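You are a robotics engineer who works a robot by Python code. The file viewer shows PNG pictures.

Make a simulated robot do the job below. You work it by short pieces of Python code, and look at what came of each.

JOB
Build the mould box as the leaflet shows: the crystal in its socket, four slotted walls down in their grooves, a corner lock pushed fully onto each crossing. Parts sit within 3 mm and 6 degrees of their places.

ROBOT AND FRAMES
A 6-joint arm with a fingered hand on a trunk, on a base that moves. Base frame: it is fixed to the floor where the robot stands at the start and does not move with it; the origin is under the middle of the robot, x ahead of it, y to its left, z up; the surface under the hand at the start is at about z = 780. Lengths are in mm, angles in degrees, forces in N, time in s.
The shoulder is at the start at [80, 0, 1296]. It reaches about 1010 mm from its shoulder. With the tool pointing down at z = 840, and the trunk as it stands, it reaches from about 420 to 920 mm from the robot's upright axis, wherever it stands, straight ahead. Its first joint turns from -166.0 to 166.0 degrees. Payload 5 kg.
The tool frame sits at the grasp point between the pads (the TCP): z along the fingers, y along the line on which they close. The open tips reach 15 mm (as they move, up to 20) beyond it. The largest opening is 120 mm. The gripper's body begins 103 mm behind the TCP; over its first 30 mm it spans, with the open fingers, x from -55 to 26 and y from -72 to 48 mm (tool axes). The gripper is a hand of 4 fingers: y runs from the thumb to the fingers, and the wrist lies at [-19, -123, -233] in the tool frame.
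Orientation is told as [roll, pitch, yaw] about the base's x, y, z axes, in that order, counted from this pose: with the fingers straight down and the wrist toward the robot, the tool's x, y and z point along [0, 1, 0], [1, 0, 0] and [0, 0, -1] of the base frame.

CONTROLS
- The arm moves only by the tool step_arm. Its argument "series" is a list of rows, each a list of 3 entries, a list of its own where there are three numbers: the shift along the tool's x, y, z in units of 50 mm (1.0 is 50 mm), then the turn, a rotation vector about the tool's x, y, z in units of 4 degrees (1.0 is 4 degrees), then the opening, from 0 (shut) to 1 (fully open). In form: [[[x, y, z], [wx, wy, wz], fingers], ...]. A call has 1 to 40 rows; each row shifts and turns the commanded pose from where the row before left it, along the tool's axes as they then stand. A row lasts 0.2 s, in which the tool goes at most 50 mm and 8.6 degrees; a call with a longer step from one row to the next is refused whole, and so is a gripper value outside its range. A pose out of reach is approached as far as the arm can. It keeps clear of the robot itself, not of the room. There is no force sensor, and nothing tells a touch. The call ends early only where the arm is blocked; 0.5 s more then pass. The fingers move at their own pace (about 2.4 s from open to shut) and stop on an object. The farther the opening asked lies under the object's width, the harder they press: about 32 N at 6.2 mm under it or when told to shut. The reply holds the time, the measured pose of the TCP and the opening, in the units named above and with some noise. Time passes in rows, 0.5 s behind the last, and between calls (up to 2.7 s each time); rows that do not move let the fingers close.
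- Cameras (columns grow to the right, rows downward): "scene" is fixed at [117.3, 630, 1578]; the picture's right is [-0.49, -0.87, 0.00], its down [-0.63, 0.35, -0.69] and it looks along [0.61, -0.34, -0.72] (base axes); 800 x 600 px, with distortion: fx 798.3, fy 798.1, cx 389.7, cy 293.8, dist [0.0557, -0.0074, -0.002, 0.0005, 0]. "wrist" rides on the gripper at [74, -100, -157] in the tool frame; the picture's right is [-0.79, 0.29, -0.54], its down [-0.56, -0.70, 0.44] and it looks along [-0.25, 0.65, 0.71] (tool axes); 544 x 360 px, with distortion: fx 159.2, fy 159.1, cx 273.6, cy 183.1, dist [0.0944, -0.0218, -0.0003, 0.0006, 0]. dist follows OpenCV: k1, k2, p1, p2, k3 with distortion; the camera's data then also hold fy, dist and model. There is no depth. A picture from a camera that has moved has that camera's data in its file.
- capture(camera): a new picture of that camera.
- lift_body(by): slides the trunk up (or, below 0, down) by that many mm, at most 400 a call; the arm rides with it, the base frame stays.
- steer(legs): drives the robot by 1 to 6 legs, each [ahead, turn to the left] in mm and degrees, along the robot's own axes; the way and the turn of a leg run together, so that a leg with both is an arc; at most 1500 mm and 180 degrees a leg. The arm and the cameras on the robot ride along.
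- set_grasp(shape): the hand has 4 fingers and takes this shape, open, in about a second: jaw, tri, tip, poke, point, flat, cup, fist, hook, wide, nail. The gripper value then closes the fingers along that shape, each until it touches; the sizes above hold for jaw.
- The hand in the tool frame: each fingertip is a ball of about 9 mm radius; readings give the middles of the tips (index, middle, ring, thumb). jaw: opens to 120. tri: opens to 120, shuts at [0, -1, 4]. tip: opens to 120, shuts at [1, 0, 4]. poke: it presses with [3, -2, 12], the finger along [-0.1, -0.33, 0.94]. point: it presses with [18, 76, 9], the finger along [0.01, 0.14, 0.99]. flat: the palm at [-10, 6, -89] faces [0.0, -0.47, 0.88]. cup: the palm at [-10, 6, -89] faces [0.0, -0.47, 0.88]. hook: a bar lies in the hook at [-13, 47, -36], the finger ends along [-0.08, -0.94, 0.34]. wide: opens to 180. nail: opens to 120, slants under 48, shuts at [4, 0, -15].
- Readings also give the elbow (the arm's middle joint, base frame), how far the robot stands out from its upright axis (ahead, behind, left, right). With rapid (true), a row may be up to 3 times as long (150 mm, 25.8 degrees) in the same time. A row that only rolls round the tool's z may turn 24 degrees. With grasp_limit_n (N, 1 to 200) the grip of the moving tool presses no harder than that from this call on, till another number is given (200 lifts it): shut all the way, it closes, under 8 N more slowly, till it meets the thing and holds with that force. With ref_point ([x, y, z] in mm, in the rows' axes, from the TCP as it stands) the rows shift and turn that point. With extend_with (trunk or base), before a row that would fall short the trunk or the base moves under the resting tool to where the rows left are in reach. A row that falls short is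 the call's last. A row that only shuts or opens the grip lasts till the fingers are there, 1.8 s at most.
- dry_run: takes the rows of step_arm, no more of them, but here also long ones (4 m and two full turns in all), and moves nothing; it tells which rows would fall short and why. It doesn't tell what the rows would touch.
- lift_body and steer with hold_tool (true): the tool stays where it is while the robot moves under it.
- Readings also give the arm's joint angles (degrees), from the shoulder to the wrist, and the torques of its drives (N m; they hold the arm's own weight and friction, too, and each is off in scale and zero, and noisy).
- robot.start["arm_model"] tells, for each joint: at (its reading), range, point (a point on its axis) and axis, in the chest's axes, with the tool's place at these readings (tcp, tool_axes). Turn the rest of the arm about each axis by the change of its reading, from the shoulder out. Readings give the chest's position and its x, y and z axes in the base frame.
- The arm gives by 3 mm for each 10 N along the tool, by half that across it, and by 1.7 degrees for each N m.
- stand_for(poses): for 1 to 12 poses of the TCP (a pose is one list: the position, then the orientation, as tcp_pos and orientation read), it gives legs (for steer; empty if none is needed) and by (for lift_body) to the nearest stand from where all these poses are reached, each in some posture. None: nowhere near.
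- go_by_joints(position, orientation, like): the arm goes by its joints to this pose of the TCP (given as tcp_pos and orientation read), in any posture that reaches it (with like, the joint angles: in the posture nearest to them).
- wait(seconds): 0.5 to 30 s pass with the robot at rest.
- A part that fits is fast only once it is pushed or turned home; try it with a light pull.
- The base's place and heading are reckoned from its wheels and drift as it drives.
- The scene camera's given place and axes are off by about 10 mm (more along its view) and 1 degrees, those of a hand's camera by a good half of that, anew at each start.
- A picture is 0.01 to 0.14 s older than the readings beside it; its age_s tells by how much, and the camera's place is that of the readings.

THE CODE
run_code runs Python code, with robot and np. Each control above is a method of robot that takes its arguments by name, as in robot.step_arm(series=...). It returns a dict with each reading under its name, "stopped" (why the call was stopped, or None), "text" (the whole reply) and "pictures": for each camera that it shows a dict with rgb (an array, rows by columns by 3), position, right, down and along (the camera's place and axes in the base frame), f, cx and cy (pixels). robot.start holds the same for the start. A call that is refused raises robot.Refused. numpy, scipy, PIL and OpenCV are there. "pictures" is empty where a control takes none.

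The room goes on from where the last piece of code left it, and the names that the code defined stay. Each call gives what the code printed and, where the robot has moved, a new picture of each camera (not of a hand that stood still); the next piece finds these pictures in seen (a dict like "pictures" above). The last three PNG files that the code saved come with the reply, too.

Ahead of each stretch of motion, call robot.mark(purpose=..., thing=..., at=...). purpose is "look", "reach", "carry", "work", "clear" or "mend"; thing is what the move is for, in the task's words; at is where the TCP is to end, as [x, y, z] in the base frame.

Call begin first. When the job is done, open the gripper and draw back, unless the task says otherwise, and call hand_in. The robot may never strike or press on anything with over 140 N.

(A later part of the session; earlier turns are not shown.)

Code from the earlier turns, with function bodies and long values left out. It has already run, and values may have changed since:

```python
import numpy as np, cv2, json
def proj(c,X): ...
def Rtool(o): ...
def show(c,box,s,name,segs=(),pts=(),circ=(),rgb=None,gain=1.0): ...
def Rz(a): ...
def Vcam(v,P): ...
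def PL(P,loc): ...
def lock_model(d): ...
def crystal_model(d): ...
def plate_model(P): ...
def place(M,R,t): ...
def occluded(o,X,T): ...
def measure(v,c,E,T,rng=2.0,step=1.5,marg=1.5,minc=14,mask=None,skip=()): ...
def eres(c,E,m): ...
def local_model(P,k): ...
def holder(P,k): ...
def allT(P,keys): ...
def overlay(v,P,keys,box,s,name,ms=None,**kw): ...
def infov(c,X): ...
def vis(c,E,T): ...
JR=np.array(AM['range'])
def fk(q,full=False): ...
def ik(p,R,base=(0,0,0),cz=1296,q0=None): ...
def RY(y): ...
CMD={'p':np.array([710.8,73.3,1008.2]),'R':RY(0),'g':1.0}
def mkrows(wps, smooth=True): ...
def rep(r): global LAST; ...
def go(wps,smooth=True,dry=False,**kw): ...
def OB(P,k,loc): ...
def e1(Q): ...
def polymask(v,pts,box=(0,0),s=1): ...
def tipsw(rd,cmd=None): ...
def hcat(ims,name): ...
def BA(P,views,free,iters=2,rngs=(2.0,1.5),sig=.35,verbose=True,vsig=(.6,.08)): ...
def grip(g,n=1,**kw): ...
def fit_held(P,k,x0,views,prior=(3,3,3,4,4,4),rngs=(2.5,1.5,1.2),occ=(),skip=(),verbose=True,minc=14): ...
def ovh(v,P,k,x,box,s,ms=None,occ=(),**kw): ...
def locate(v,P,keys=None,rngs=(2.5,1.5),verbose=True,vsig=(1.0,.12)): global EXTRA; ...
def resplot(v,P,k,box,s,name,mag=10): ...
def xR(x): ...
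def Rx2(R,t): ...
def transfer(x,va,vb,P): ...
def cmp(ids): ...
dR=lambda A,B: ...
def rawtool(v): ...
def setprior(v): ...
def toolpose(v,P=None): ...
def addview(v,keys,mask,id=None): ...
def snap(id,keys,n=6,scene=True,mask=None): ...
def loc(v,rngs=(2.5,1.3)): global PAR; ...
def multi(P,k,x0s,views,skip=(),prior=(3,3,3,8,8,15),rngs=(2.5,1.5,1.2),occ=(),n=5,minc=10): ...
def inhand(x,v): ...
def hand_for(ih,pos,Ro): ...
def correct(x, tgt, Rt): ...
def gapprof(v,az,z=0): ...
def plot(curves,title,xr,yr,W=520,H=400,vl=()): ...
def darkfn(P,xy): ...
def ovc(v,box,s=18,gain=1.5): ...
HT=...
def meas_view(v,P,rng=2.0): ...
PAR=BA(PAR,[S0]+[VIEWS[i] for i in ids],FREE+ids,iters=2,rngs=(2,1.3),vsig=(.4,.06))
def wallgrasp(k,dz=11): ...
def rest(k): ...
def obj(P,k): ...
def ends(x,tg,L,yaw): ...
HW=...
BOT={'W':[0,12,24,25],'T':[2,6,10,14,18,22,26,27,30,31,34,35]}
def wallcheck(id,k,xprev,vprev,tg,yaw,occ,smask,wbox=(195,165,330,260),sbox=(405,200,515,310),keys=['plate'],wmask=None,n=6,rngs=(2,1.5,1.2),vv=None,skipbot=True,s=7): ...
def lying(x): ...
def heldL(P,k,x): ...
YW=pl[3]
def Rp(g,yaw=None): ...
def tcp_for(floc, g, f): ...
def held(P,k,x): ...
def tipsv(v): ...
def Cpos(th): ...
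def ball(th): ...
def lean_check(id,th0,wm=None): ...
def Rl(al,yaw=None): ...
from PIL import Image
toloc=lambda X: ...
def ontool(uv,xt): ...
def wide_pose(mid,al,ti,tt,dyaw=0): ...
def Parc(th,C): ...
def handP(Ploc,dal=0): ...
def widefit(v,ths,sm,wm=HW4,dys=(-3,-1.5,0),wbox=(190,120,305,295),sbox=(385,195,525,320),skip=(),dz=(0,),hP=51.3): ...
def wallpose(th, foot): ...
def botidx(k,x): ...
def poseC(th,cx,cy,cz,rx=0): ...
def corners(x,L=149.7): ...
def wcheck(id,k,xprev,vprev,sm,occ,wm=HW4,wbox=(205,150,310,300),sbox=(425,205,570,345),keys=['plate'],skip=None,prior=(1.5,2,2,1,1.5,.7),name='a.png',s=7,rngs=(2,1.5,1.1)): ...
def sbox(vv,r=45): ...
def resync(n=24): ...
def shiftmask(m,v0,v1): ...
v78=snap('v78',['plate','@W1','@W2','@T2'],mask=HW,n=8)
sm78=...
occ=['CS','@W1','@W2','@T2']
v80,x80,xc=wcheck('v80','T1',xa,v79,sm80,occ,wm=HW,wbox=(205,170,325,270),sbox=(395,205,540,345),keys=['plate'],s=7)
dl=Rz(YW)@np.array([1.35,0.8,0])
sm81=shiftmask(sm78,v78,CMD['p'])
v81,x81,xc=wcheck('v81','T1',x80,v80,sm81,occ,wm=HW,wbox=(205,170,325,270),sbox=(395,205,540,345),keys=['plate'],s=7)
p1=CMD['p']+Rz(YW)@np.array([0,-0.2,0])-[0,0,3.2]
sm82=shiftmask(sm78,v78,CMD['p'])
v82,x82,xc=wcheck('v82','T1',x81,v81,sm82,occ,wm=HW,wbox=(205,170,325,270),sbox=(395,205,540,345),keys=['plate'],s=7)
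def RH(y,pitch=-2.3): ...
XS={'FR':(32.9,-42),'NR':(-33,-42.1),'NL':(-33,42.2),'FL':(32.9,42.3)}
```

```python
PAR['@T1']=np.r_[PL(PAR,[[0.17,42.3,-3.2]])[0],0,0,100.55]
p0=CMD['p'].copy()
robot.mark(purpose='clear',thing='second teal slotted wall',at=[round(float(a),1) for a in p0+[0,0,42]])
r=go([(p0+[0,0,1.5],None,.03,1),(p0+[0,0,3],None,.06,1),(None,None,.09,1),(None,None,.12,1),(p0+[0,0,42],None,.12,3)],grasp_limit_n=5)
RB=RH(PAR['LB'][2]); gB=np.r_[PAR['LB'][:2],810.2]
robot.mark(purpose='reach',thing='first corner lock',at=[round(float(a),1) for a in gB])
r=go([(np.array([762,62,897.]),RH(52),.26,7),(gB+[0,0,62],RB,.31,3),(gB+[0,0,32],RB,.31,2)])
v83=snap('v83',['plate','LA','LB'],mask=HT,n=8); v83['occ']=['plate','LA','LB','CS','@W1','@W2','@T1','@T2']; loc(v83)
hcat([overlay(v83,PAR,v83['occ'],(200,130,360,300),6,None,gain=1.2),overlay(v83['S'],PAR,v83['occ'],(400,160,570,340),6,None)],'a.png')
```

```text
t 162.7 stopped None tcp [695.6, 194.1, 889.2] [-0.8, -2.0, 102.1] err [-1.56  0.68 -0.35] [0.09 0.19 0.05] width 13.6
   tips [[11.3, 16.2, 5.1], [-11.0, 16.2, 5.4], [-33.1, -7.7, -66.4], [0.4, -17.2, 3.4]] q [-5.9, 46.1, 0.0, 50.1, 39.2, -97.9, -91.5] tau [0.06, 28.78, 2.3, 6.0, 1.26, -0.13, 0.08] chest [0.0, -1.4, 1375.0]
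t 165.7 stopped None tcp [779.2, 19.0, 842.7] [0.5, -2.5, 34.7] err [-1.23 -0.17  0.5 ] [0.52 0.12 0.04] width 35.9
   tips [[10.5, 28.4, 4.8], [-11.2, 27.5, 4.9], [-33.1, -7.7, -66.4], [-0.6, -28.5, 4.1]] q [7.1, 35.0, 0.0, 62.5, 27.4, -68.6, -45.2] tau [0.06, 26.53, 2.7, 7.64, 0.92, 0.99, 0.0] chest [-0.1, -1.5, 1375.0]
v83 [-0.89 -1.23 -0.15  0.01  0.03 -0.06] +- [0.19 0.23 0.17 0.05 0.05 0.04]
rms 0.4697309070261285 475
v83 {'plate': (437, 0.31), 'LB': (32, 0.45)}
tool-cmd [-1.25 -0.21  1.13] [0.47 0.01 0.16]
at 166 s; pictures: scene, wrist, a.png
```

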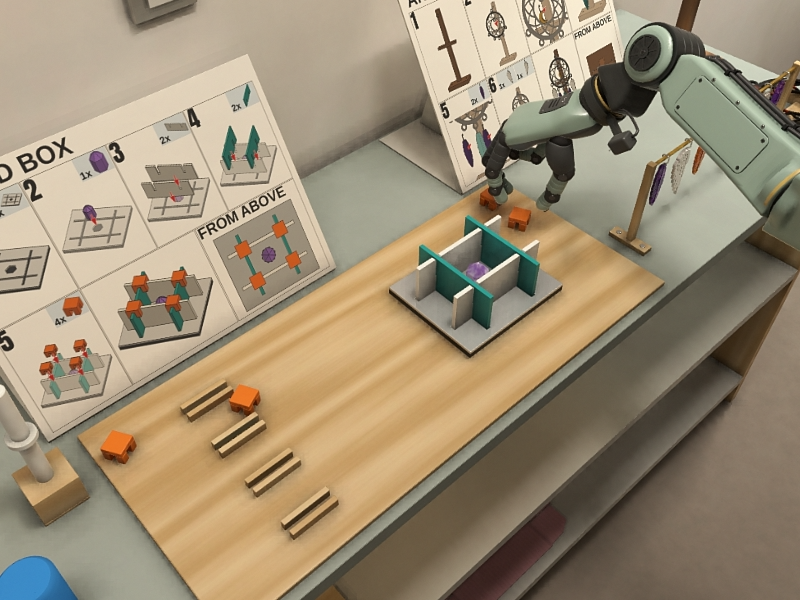

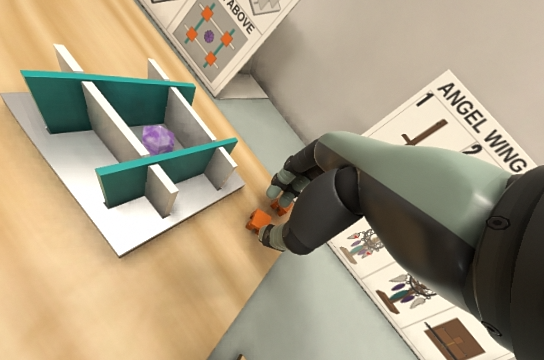

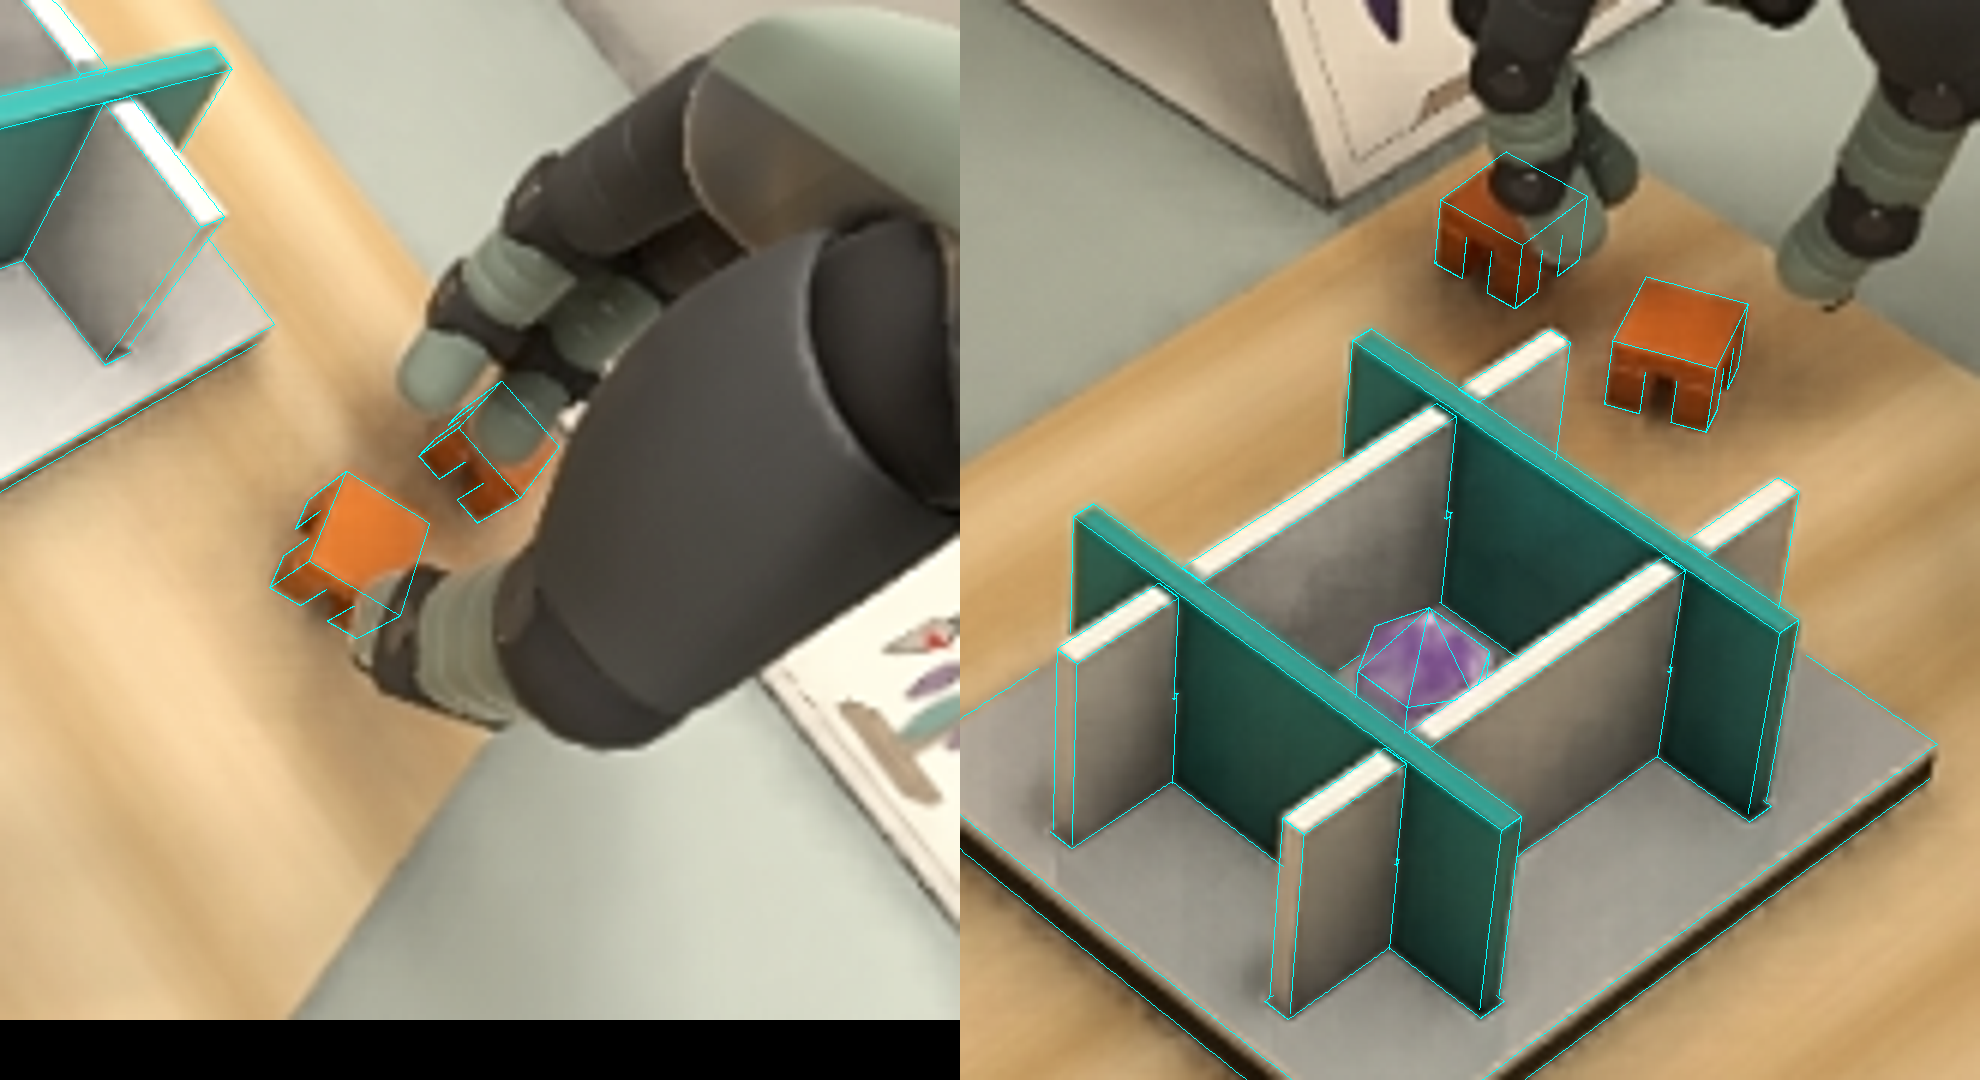

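```python
smS=np.zeros((600,800),bool)
allk=['CS','@W1','@W2','@T1','@T2']
for k in ('W1','W2','T1','T2'):
    x,ms=fit_held(PAR,k,PAR['@'+k],[(v83,HT),(v83['S'],smS)],prior=(1,1,1.5,1,1,.7),occ=['plate']+[o for o in allk if o!='@'+k],minc=8,rngs=(1.5,1.1),skip=BOT[k[0]],verbose=False)
    h=PAR['wd' if k[0]=='W' else 'td'][1]
    print(k,toloc(x[:3]),x[3:],'top',toloc(x[:3]+xR(x)@[0,0,h]),[len(m) for m in ms])
hcat([show(v83,(10,30,260,270),4,None),show(v83['S'],(405,205,555,345),7,None)],'a.png')
```

```text
W1 [[33.    0.61 -3.17]] [ 0.   -0.03 10.47] top [[32.97  0.61 56.4 ]] [335, 273]
W2 [[-32.87   0.36  -3.13]] [ 0.07 -0.21 10.48] top [[-33.09   0.29  56.43]] [484, 288]
T1 [[-0.03 42.5  -2.89]] [ -0.19  -0.03 100.5 ] top [[-0.23 42.47 56.42]] [518, 278]
T2 [[  0.16 -41.54  -3.01]] [  0.13   0.17 -79.54] top [[  0.03 -41.72  56.3 ]] [398, 273]
at 166 s; pictures: none, as the robot has not moved
```

```python
PAR['@W1']=np.r_[PL(PAR,[[32.95,0.5,-3.3]])[0],0,0,10.47]
PAR['@W2']=np.r_[PL(PAR,[[-33.0,0.25,-3.3]])[0],0,0,10.48]
PAR['@T1']=np.r_[PL(PAR,[[-0.1,42.42,-3.0]])[0],0,0,100.5]
PAR['@T2']=np.r_[PL(PAR,[[0.1,-41.75,-3.05]])[0],0,0,-79.55]
BOX=['plate','@W1','@W2','@T1','@T2']
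H83=polymask(v83,[(395,380),(425,280),(500,200),(540,150),(700,50),(760,5),(960,0),(960,540),(680,720),(600,755),(490,735),(380,700),(345,650),(350,590),(410,560),(500,560),(535,530),(545,470),(490,465),(460,425),(420,420)],(200,130),6)|HT
v83['mask']=H83; v83['keys']=BOX; loc(v83)
x,ms=fit_held(PAR,'LB',rest('LB'),[(v83,H83),(v83['S'],smS)],prior=(2,2,.3,.2,.2,2),occ=['@W1','@T2'],minc=8,rngs=(1.5,1.1))
print(x,rest('LB'))
hcat([ovh(v83,PAR,'LB',x,(235,195,285,245),16,ms[0],gain=1.2,occ=[]),ovh(v83['S'],PAR,'LB',x,(495,195,545,245),16,ms[1],occ=[])],'a.png')
hcat([show(v83,(235,195,285,245),16,None),show(v83['S'],(495,195,545,245),16,None)],'b.png')
```

```text
v83 [-0.76 -1.36  0.06 -0.04 -0.03 -0.06] +- [0.11 0.14 0.11 0.03 0.03 0.03]
rms 0.3552264516699142 1603
v83 {'plate': (434, 0.31), '@W1': (228, 0.31), '@W2': (320, 0.26), '@T1': (350, 0.39), '@T2': (265, 0.18)}
tool-cmd [-1.19 -0.17  0.94] [0.45 0.09 0.16]
x [780.1   19.42 790.23  -0.05  -0.04  34.98] +- [0.18 0.14 0.2  0.19 0.19 0.57]
rms 0.47567345999941457 169
[(53, 0.37), (110, 0.33)]
[780.1   19.42 790.23  -0.05  -0.04  34.98] [780.43  19.17 790.19   0.     0.    34.68]
at 166 s; pictures: a.png, b.png
```

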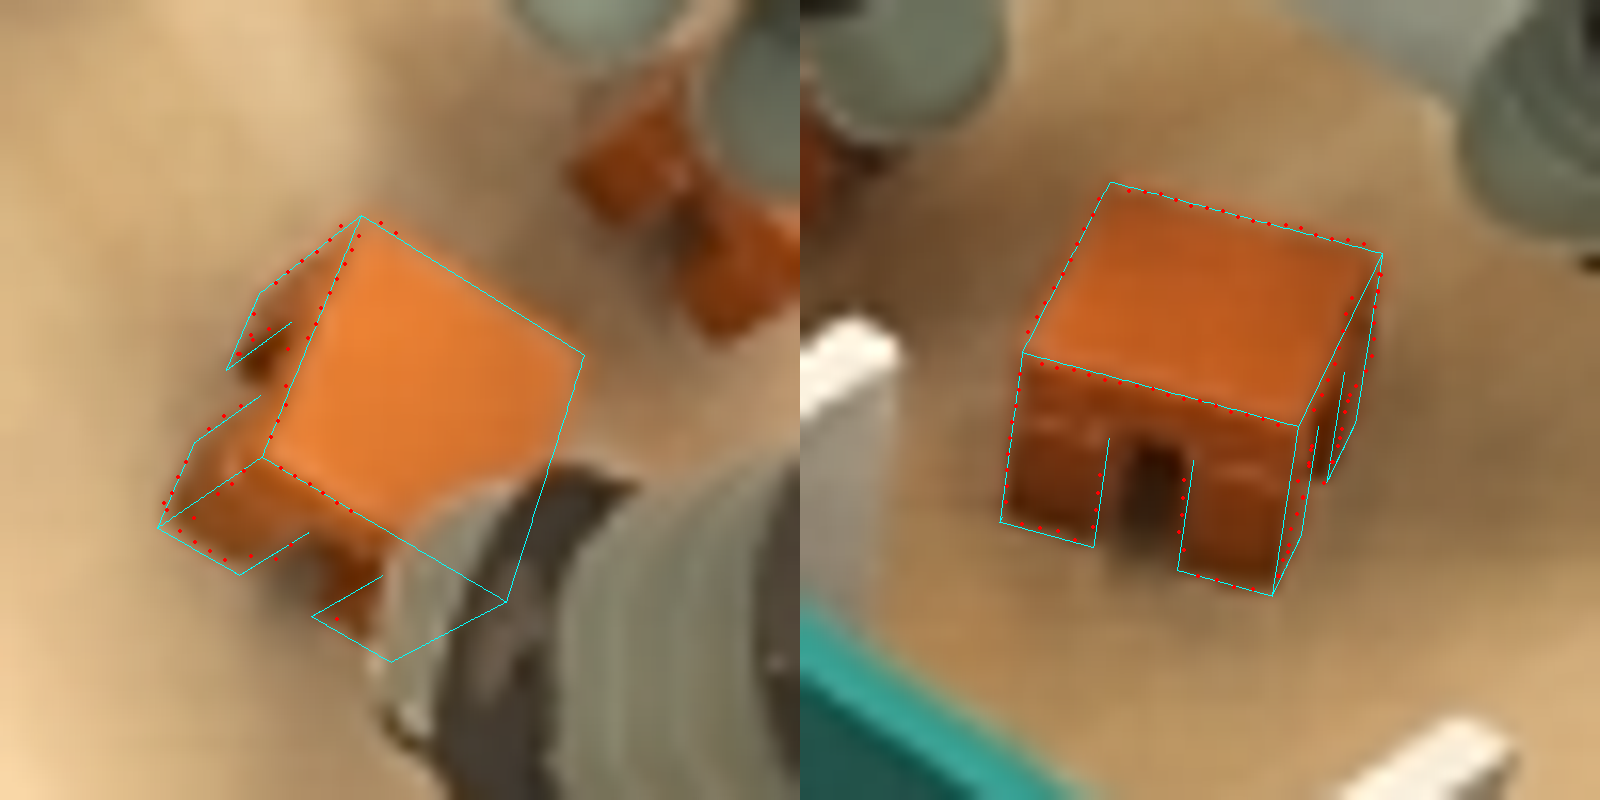

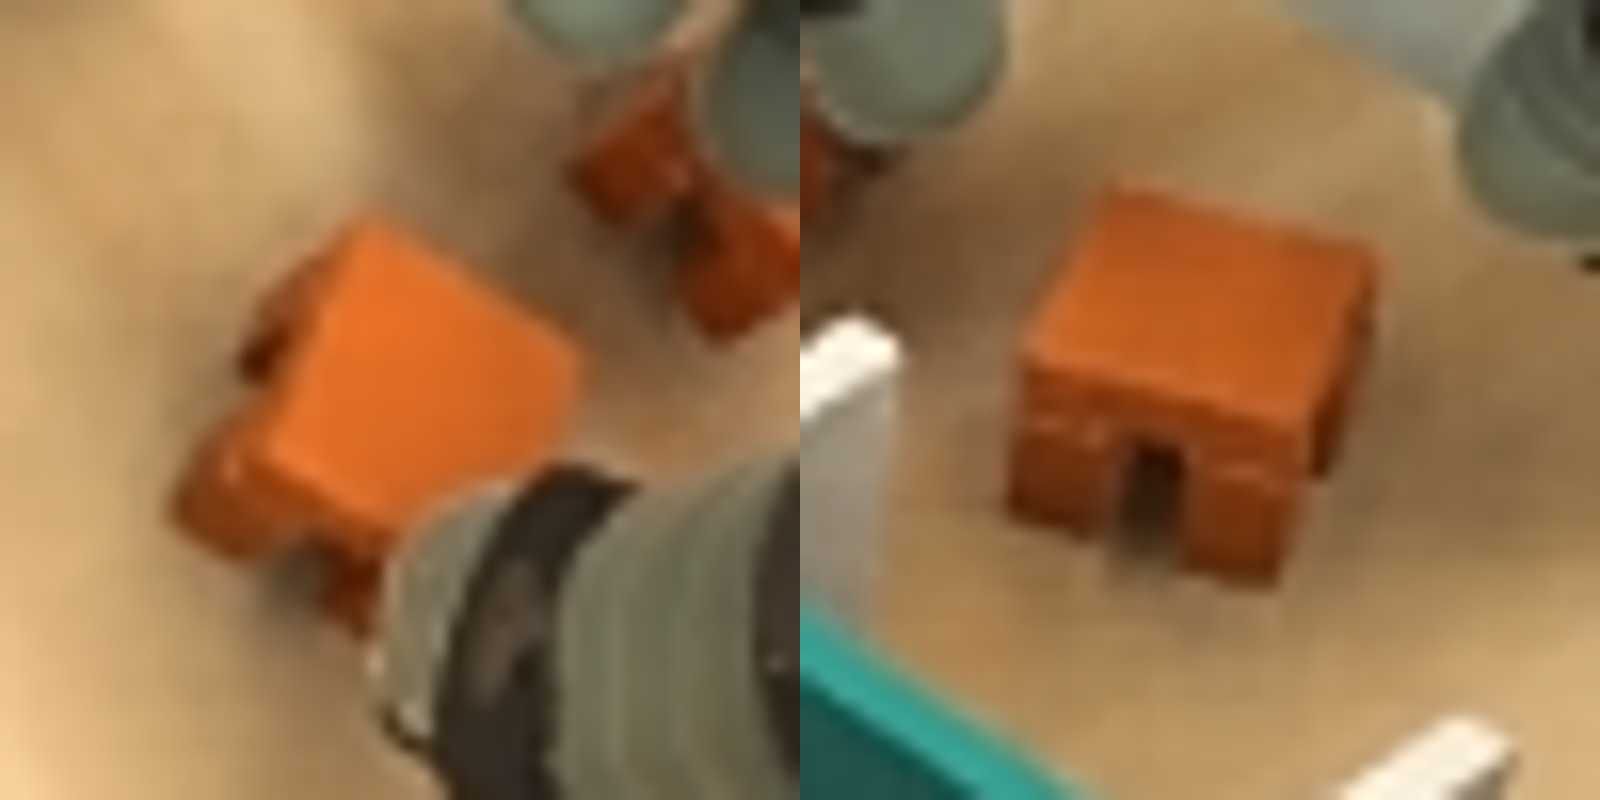

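```python
PAR['LB']=np.array([780.2,19.35,34.85])
pt,Rt_=toolpose(v83); off=pt-CMD['p']
Rg=RH(PAR['LB'][2]); Rc=Rg@Rt_.T@CMD['R']
pg=np.r_[PAR['LB'][:2],810.2]-off*[.9,.9,1]
print(pg,dR(Rc,CMD['R']))
robot.mark(purpose='reach',thing='first corner lock',at=[round(float(a),1) for a in pg])
r=go([(pg+[0,0,12],Rc,.31,2),(pg,Rc,.31,2),(None,None,.31,1),(None,None,.24,1),(None,None,0,1)],grasp_limit_n=20)
v84=snap('v84',BOX,mask=H83,n=8); v84['occ']=BOX+['LA','LB','CS']; loc(v84)
tp=tipsv(v84); print('tips in lock',((tp-rest('LB')[:3])@xR(rest('LB'))).round(1).tolist())
hcat([overlay(v84,PAR,['LB'],(240,180,300,240),14,None,gain=1.2),overlay(v84['S'],PAR,['LB'],(485,180,555,250),12,None)],'a.png')
hcat([show(v84,(240,180,300,240),14,None,gain=1.2),show(v84['S'],(485,180,555,250),12,None)],'b.png')
```

```text
[781.27  19.5  809.26] [-0.45 -0.09  0.01]
t 168.3 stopped None tcp [780.6, 20.6, 810.4] [-0.3, -2.3, 34.9] err [-0.67  1.1   1.14] [ 0.2  -0.08  0.2 ] width 24.9
   tips [[10.8, 21.0, 4.3], [-10.8, 21.0, 4.6], [-33.1, -5.5, -75.8], [0.2, -18.5, 3.1]] q [6.7, 35.1, 0.0, 57.0, 27.7, -63.4, -47.8] tau [0.23, 25.95, 2.32, 7.17, 0.55, 0.6, 0.03] chest [-0.2, -1.4, 1375.0]
v84 [-0.82 -0.96 -0.23  0.07 -0.04 -0.13] +- [0.08 0.1  0.08 0.03 0.03 0.02]
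rms 0.34194991606386166 1737
v84 {'plate': (408, 0.32), '@W1': (269, 0.28), '@W2': (355, 0.3), '@T1': (381, 0.31), '@T2': (318, 0.18)}
tool-cmd [-1.05  0.98  1.26] [ 0.17 -0.02  0.13]
tips in lock [[21.8, 11.7, 16.8], [21.8, -9.9, 16.6], [-7.8, -31.8, 96.0], [-17.7, 1.1, 16.5]]
at 168 s; pictures: scene, wrist, a.png, b.png
```

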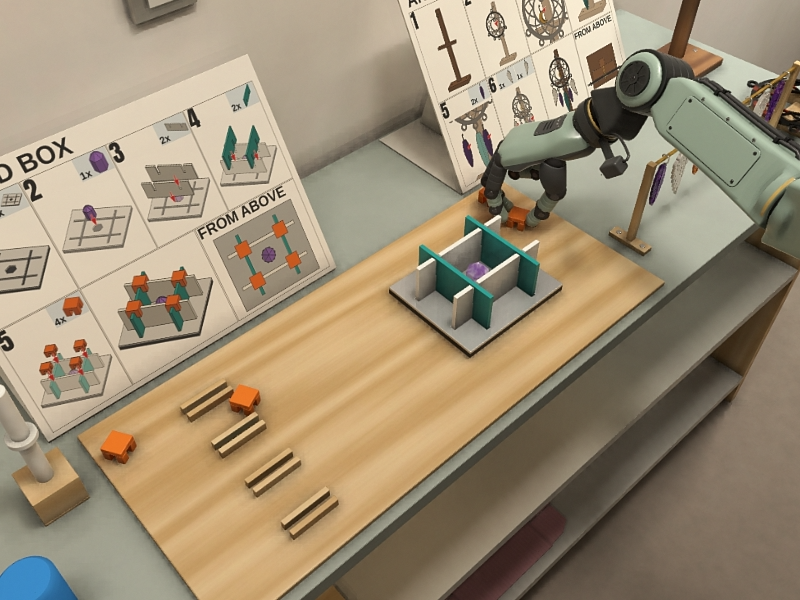

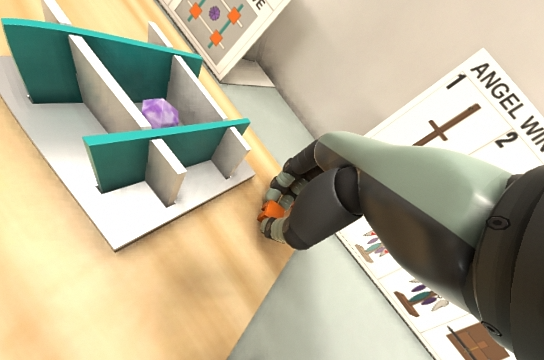

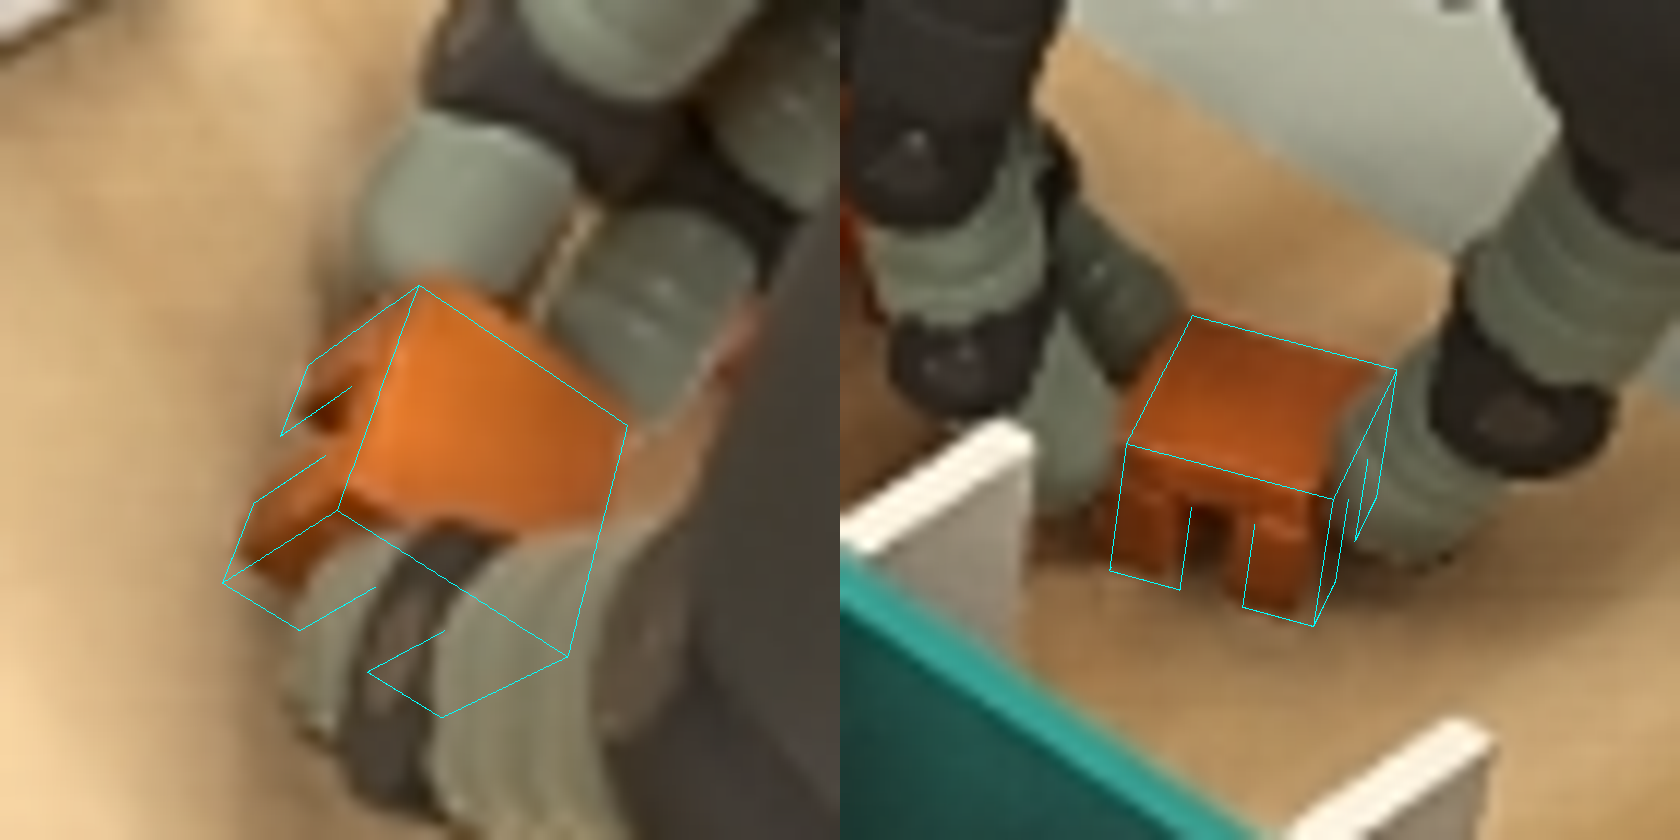

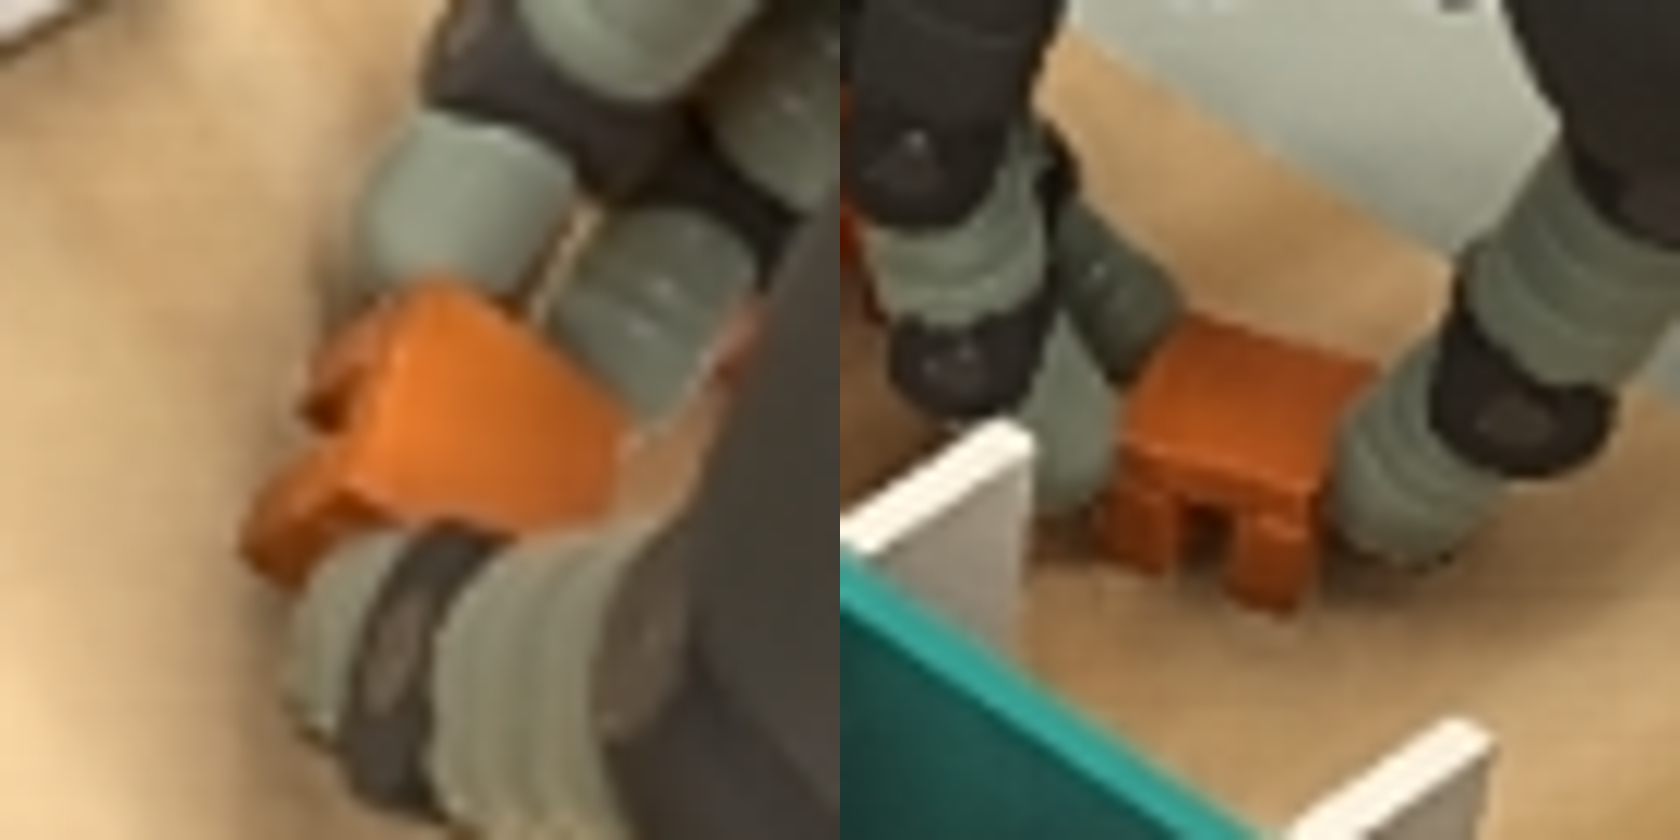

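```python
HL=polymask(v84,[(275,700),(280,615),(325,548),(378,515),(450,510),(510,525),(620,515),(680,470),(720,400),(760,300),(840,200),(840,840),(330,840)],(240,180),14)
HLall=HL|polymask(v84,[(320,300),(350,190),(410,110),(440,0),(840,0),(840,840),(680,470),(620,410),(430,270)],(240,180),14)|(HT&~polymask(v84,[(200,590),(290,340),(420,250),(650,410),(620,520),(380,520),(280,620)],(240,180),14))
sm84=polymask(v84['S'],[(485,470),(495,405),(555,352),(600,310),(620,240),(720,120),(840,120),(840,400),(670,500),(630,560),(540,570),(490,520)],(485,180),12)
xs=rest('LB'); xs[:3]+=Rz(xs[5])@[1.5,0,0.3]
x,ms=fit_held(PAR,'LB',xs,[(v84,HL),(v84['S'],sm84)],prior=(2,2,.7,2,2,2),occ=['@W1','@T2'],minc=8,rngs=(1.5,1.1,1.0))
print(x,xR(rest('LB')).T@(x[:3]-rest('LB')[:3])); print('tips in lock',((tipsv(v84)-x[:3])@xR(x)).round(1).tolist())
x84=x; print(inhand(x,v84))
hcat([ovh(v84,PAR,'LB',x,(240,180,300,240),14,ms[0],gain=1.2,occ=[]),ovh(v84['S'],PAR,'LB',x,(485,180,555,250),12,ms[1],occ=[])],'a.png')
```

```text
x [782.11  20.57 790.4   -0.77  -0.36  33.95] +- [0.29 0.21 0.24 0.61 0.88 0.65]
rms 0.4086903217395123 156
[(73, 0.26), (77, 0.3)]
[782.11  20.57 790.4   -0.77  -0.36  33.95] [ 2.26 -0.09  0.21]
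tips in lock [[19.5, 11.9, 16.6], [19.8, -9.7, 16.1], [-9.0, -33.1, 95.4], [-19.9, 0.7, 16.4]]
(array([-0.9 ,  0.81, 20.17]), array([[-0.02,  1.  ,  0.01],
       [ 1.  ,  0.01,  0.03],
       [ 0.03,  0.01, -1.  ]]))
at 168 s; pictures: a.png
```

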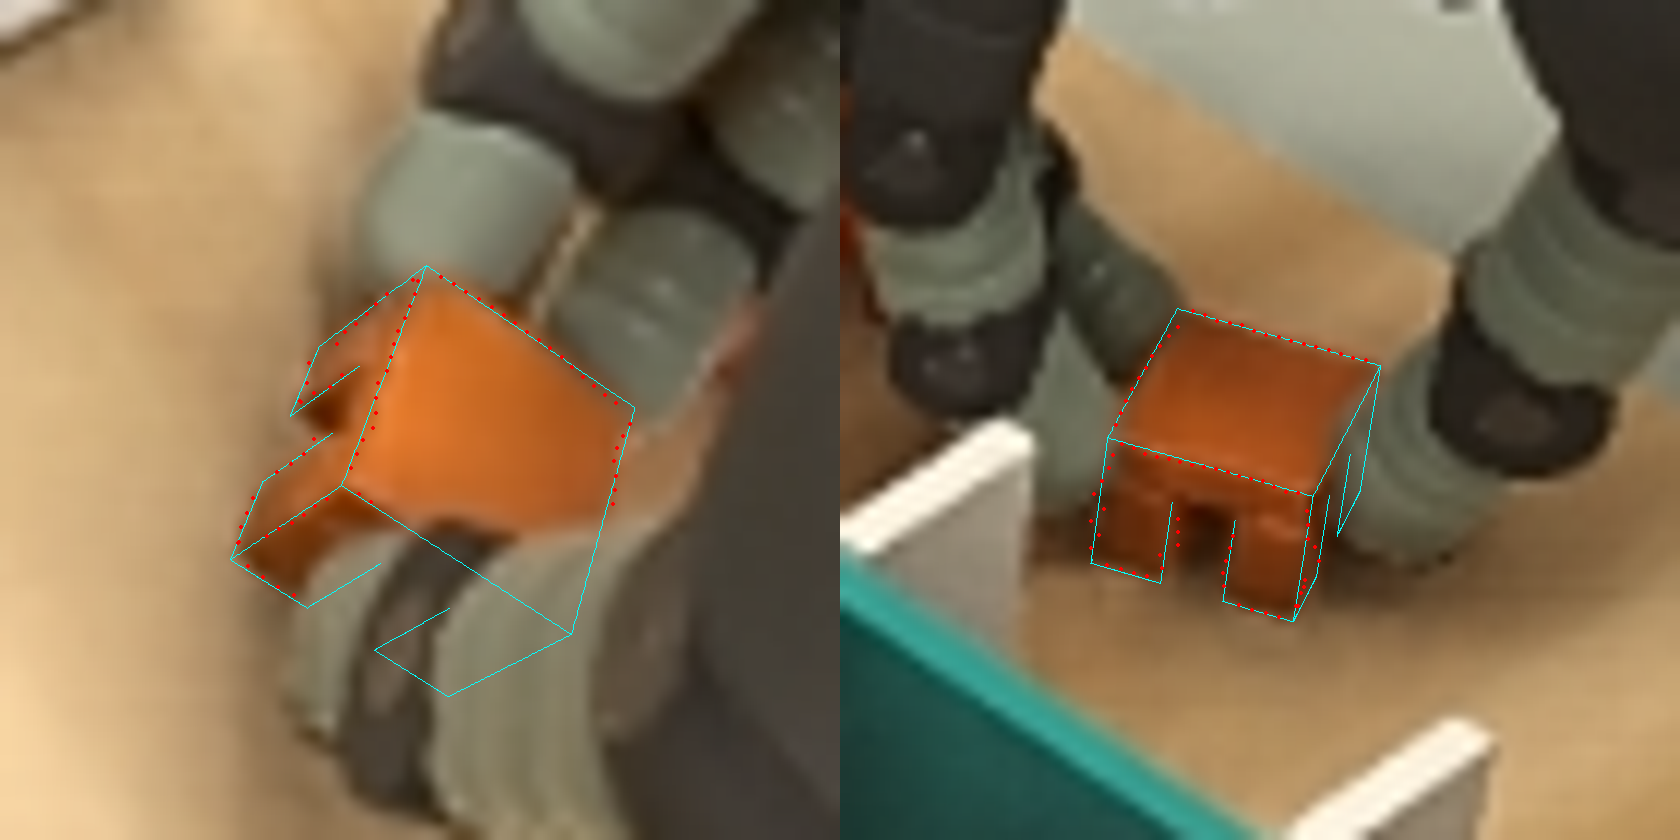

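```python
XS={'FR':(32.93,-41.72),'NR':(-32.95,-41.78),'NL':(-33.05,42.36),'FL':(32.9,42.48)}
ZT=56.3
ihB=inhand(x84,v84)
tgt=PL(PAR,[[*XS['NR'],ZT]])[0]; RTL=Rz(YW+0.05)
ph,Rh=hand_for(ihB,tgt,RTL); print(ph,dR(Rh,RY(YW)))
robot.mark(purpose='carry',thing='first corner lock',at=[round(float(a),1) for a in ph-[0,0,5]])
p0=CMD['p'].copy()
r=go([(p0+[0,0,6],None,0,1),(p0+[-1,2,24],None,0,2)],grasp_limit_n=20)
def lcheck(id,k,xprev,vprev,sm,occ,prior=(1,1,1,1.5,1.5,1.5),sbox=None,keys=None,name='a.png',usescene=True,wm=None,skip=()):
    wm=HL if wm is None else wm
    v=snap(id,list(BOX if keys is None else keys),mask=HLall,n=10)
    PAR['@'+k]=transfer(xprev,vprev,v,PAR); v['occ']=list(dict.fromkeys(BOX+['CS','@'+k]+list(occ)+v['keys'])); loc(v); x0=transfer(xprev,vprev,v,PAR)
    print('carried',toloc(x0[:3]),x0[3:])
    views=[(v,wm)]+([(v['S'],sm)] if usescene else [])
    oc=[o for o in BOX[1:]+list(occ)]
    x,ms=fit_held(PAR,k,x0,views,prior=prior,occ=oc,minc=8,rngs=(1.5,1.1,1.0),skip=skip)
    print('fit',toloc(x[:3]),x[3:],'tips',((tipsv(v)-x[:3])@xR(x)).round(1).tolist()); PAR['@'+k]=x
    c=proj(Vcam(v['S'],PAR),x[:3]+[0,0,10])[0].round().astype(int); sbox=(c[0]-35,c[1]-35,c[0]+35,c[1]+35)
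    print('sbox',sbox)
    cw=Vcam(v,PAR); cs=Vcam(v['S'],PAR)
    def ov(c,box,s,m,**kw):
        E,T=held(PAR,k,x); Ta=np.concatenate([T]+[obj(PAR,o)[1] for o in oc]); sg=vis(c,E,Ta)
        for o in oc: sg+=vis(c,obj(PAR,o)[0],Ta)
        return show(c,box,s,None,segs=sg,pts=[] if m is None else list(m[:,2:4]),**kw)
    hcat([ov(cw,(235,185,295,245),14,ms[0],gain=1.2),ov(cs,sbox,12,ms[1] if usescene else None)],name)
    hcat([show(v,(235,185,295,245),14,None,gain=1.2),show(v['S'],sbox,12,None)],'b'+name)
    return v,x,x0
v85,x85,xc=lcheck('v85','LB',x84,v84,shiftmask(sm84,v84,CMD['p']),[])
print(inhand(x85,v85))
```

```text
[675.75 105.13 880.03] [ 0.83 -1.76  0.91]
t 169.4 stopped None tcp [779.2, 22.5, 833.0] [-0.3, -2.3, 34.9] err [-1.07  1.   -0.26] [ 0.2  -0.08  0.2 ] width 24.4
   tips [[10.8, 21.0, 4.3], [-11.2, 20.6, 3.7], [-33.7, -4.3, -77.6], [0.2, -18.5, 3.1]] q [6.5, 34.6, 0.0, 61.7, 26.7, -67.0, -45.5] tau [0.1, 26.72, 2.0, 7.4, 0.81, 0.81, 0.06] chest [0.0, -1.4, 1375.0]
v85 [-0.73 -1.2  -0.47  0.06 -0.02 -0.1 ] +- [0.1  0.13 0.1  0.03 0.03 0.03]
rms 0.33970797413701104 1657
v85 {'plate': (438, 0.3), '@W1': (242, 0.31), '@W2': (337, 0.26), '@T1': (360, 0.34), '@T2': (274, 0.19)}
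tool-cmd [-1.32  1.22  0.37] [ 0.14 -0.06  0.14]
carried [[  54.07 -141.03    9.92]] [-0.81 -0.38 33.96]
x [780.81  22.96 812.82  -0.36  -0.41  33.49] +- [0.29 0.2  0.25 0.6  0.87 0.67]
rms 0.4936927711002331 152
[(70, 0.39), (76, 0.32)]
fit [[  54.06 -140.86    9.23]] [-0.36 -0.41 33.49] tips [[19.3, 12.0, 17.2], [19.4, -10.0, 17.8], [-7.6, -33.2, 98.2], [-19.9, 0.5, 17.1]]
sbox (np.int64(483), np.int64(172), np.int64(553), np.int64(242))
(array([-0.74,  0.85, 20.86]), array([[-0.02,  1.  ,  0.  ],
       [ 1.  ,  0.02,  0.03],
       [ 0.03,  0.  , -1.  ]]))
at 169 s; pictures: scene, wrist, a.png, ba.png
```

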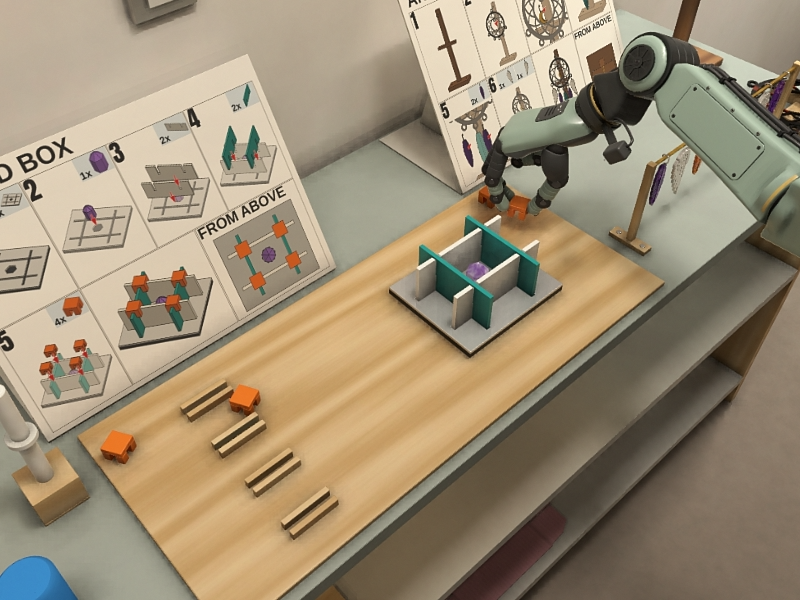

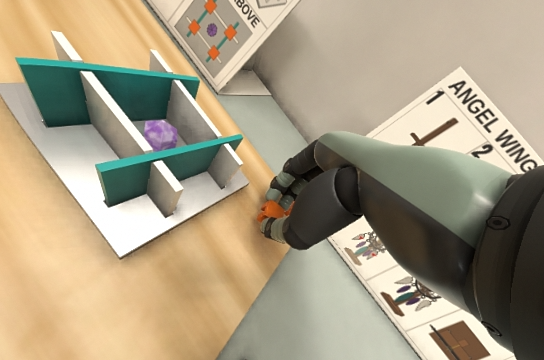

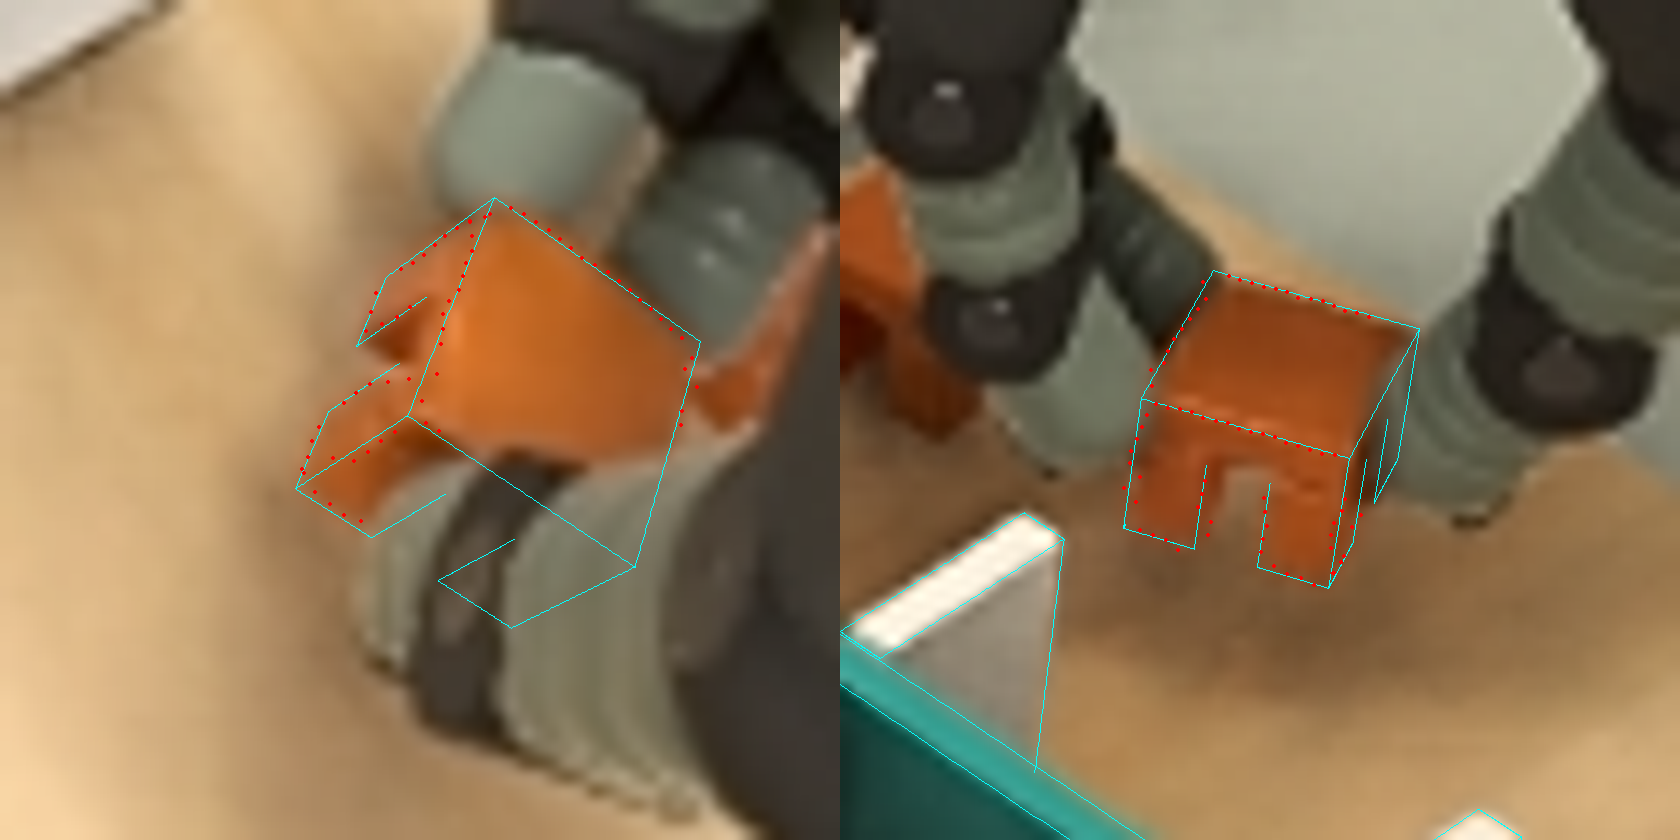

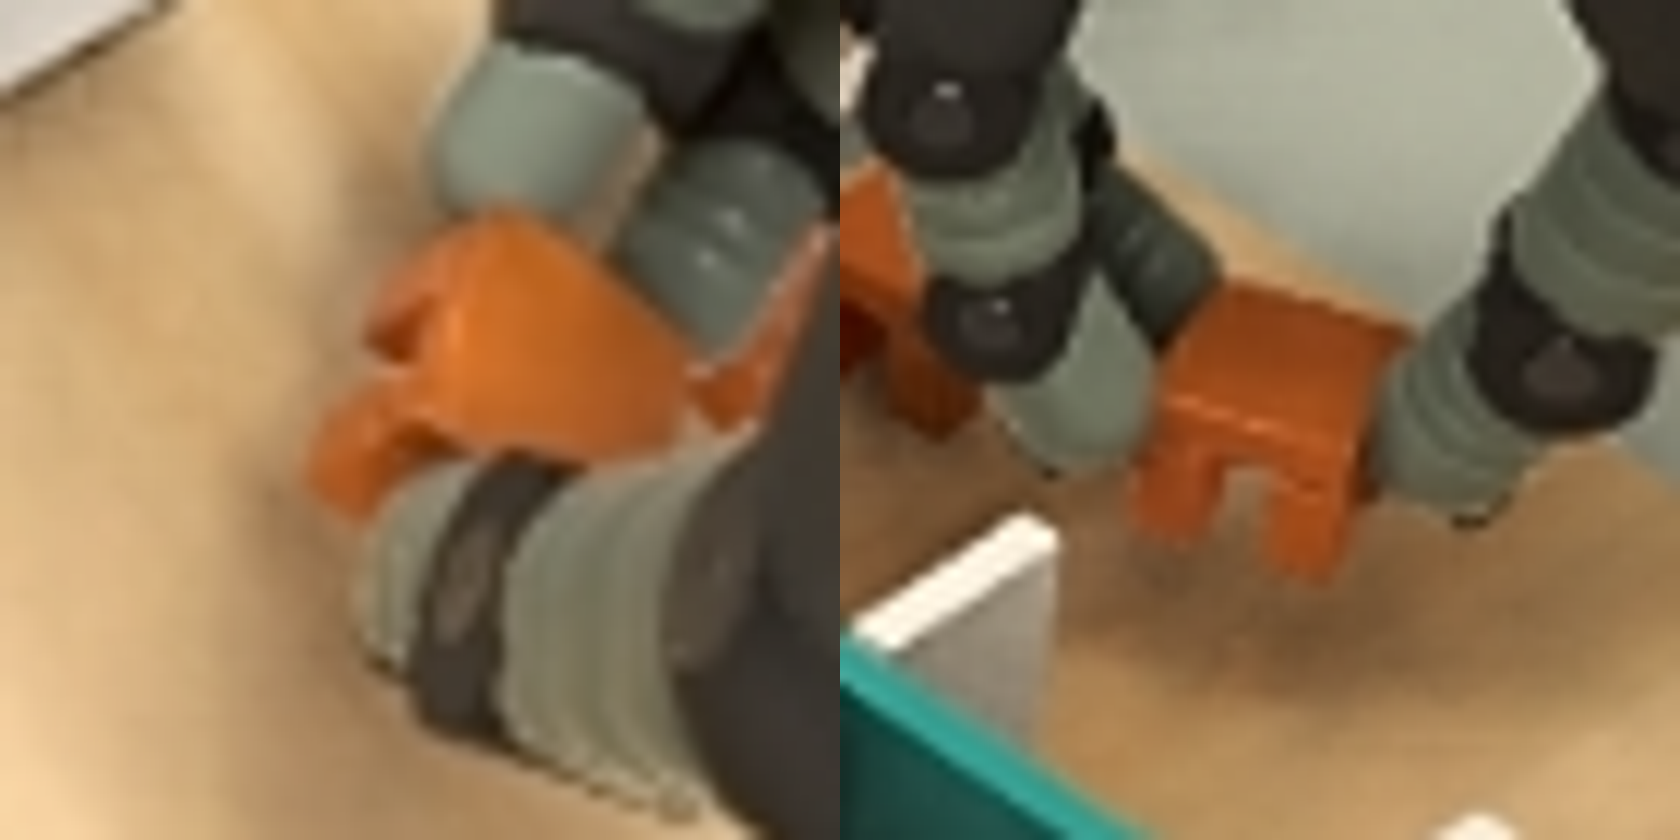

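```python
def org(v):
    a=v['rgbf'].astype(float); return (a[...,0]-a[...,1])/(a.sum(2)+1)*3
def cmpv(vs,box=(250,190,292,228),s=22,name='a.png'):
    ims=[]
    for v in vs:
        o=np.clip(org(v)*255/1.0,0,255).astype(np.uint8); ims.append(np.array(Image.fromarray(o).crop(box).resize(((box[2]-box[0])*s,(box[3]-box[1])*s),Image.BICUBIC)))
    out=np.stack([ims[0],ims[1],ims[1]],-1)
    a=Image.fromarray(out); hcat([a,show(vs[1],box,s,None)],name)
cmpv([v84,v85])
# same edges, wrist only, in the camera frame
for v,xx in ((v84,x84),(v85,x85)):
    c=Vcam(v,PAR); E,T=held(PAR,'LB',transfer(x84,v84,v,PAR)); m=measure(v,c,E,T,rng=1.2,mask=HL,step=1.,marg=1.5,minc=8); e=eres(c,E,m)
    print({int(i):round(float(e[m[:,0]==i].mean()),2) for i in np.unique(m[:,0])})
```

```text
{0: 0.12, 1: 0.02, 2: 0.05, 3: 0.16, 9: -0.0, 10: 0.16, 11: 0.24, 12: -0.1, 19: -0.02, 20: 0.12, 22: 0.26}
{0: -0.04, 1: 0.24, 2: -0.32, 3: 0.11, 9: -0.18, 10: 0.43, 11: 0.29, 12: -0.06, 19: -0.27, 20: -0.25, 22: 0.33}
at 169 s; pictures: a.png
```

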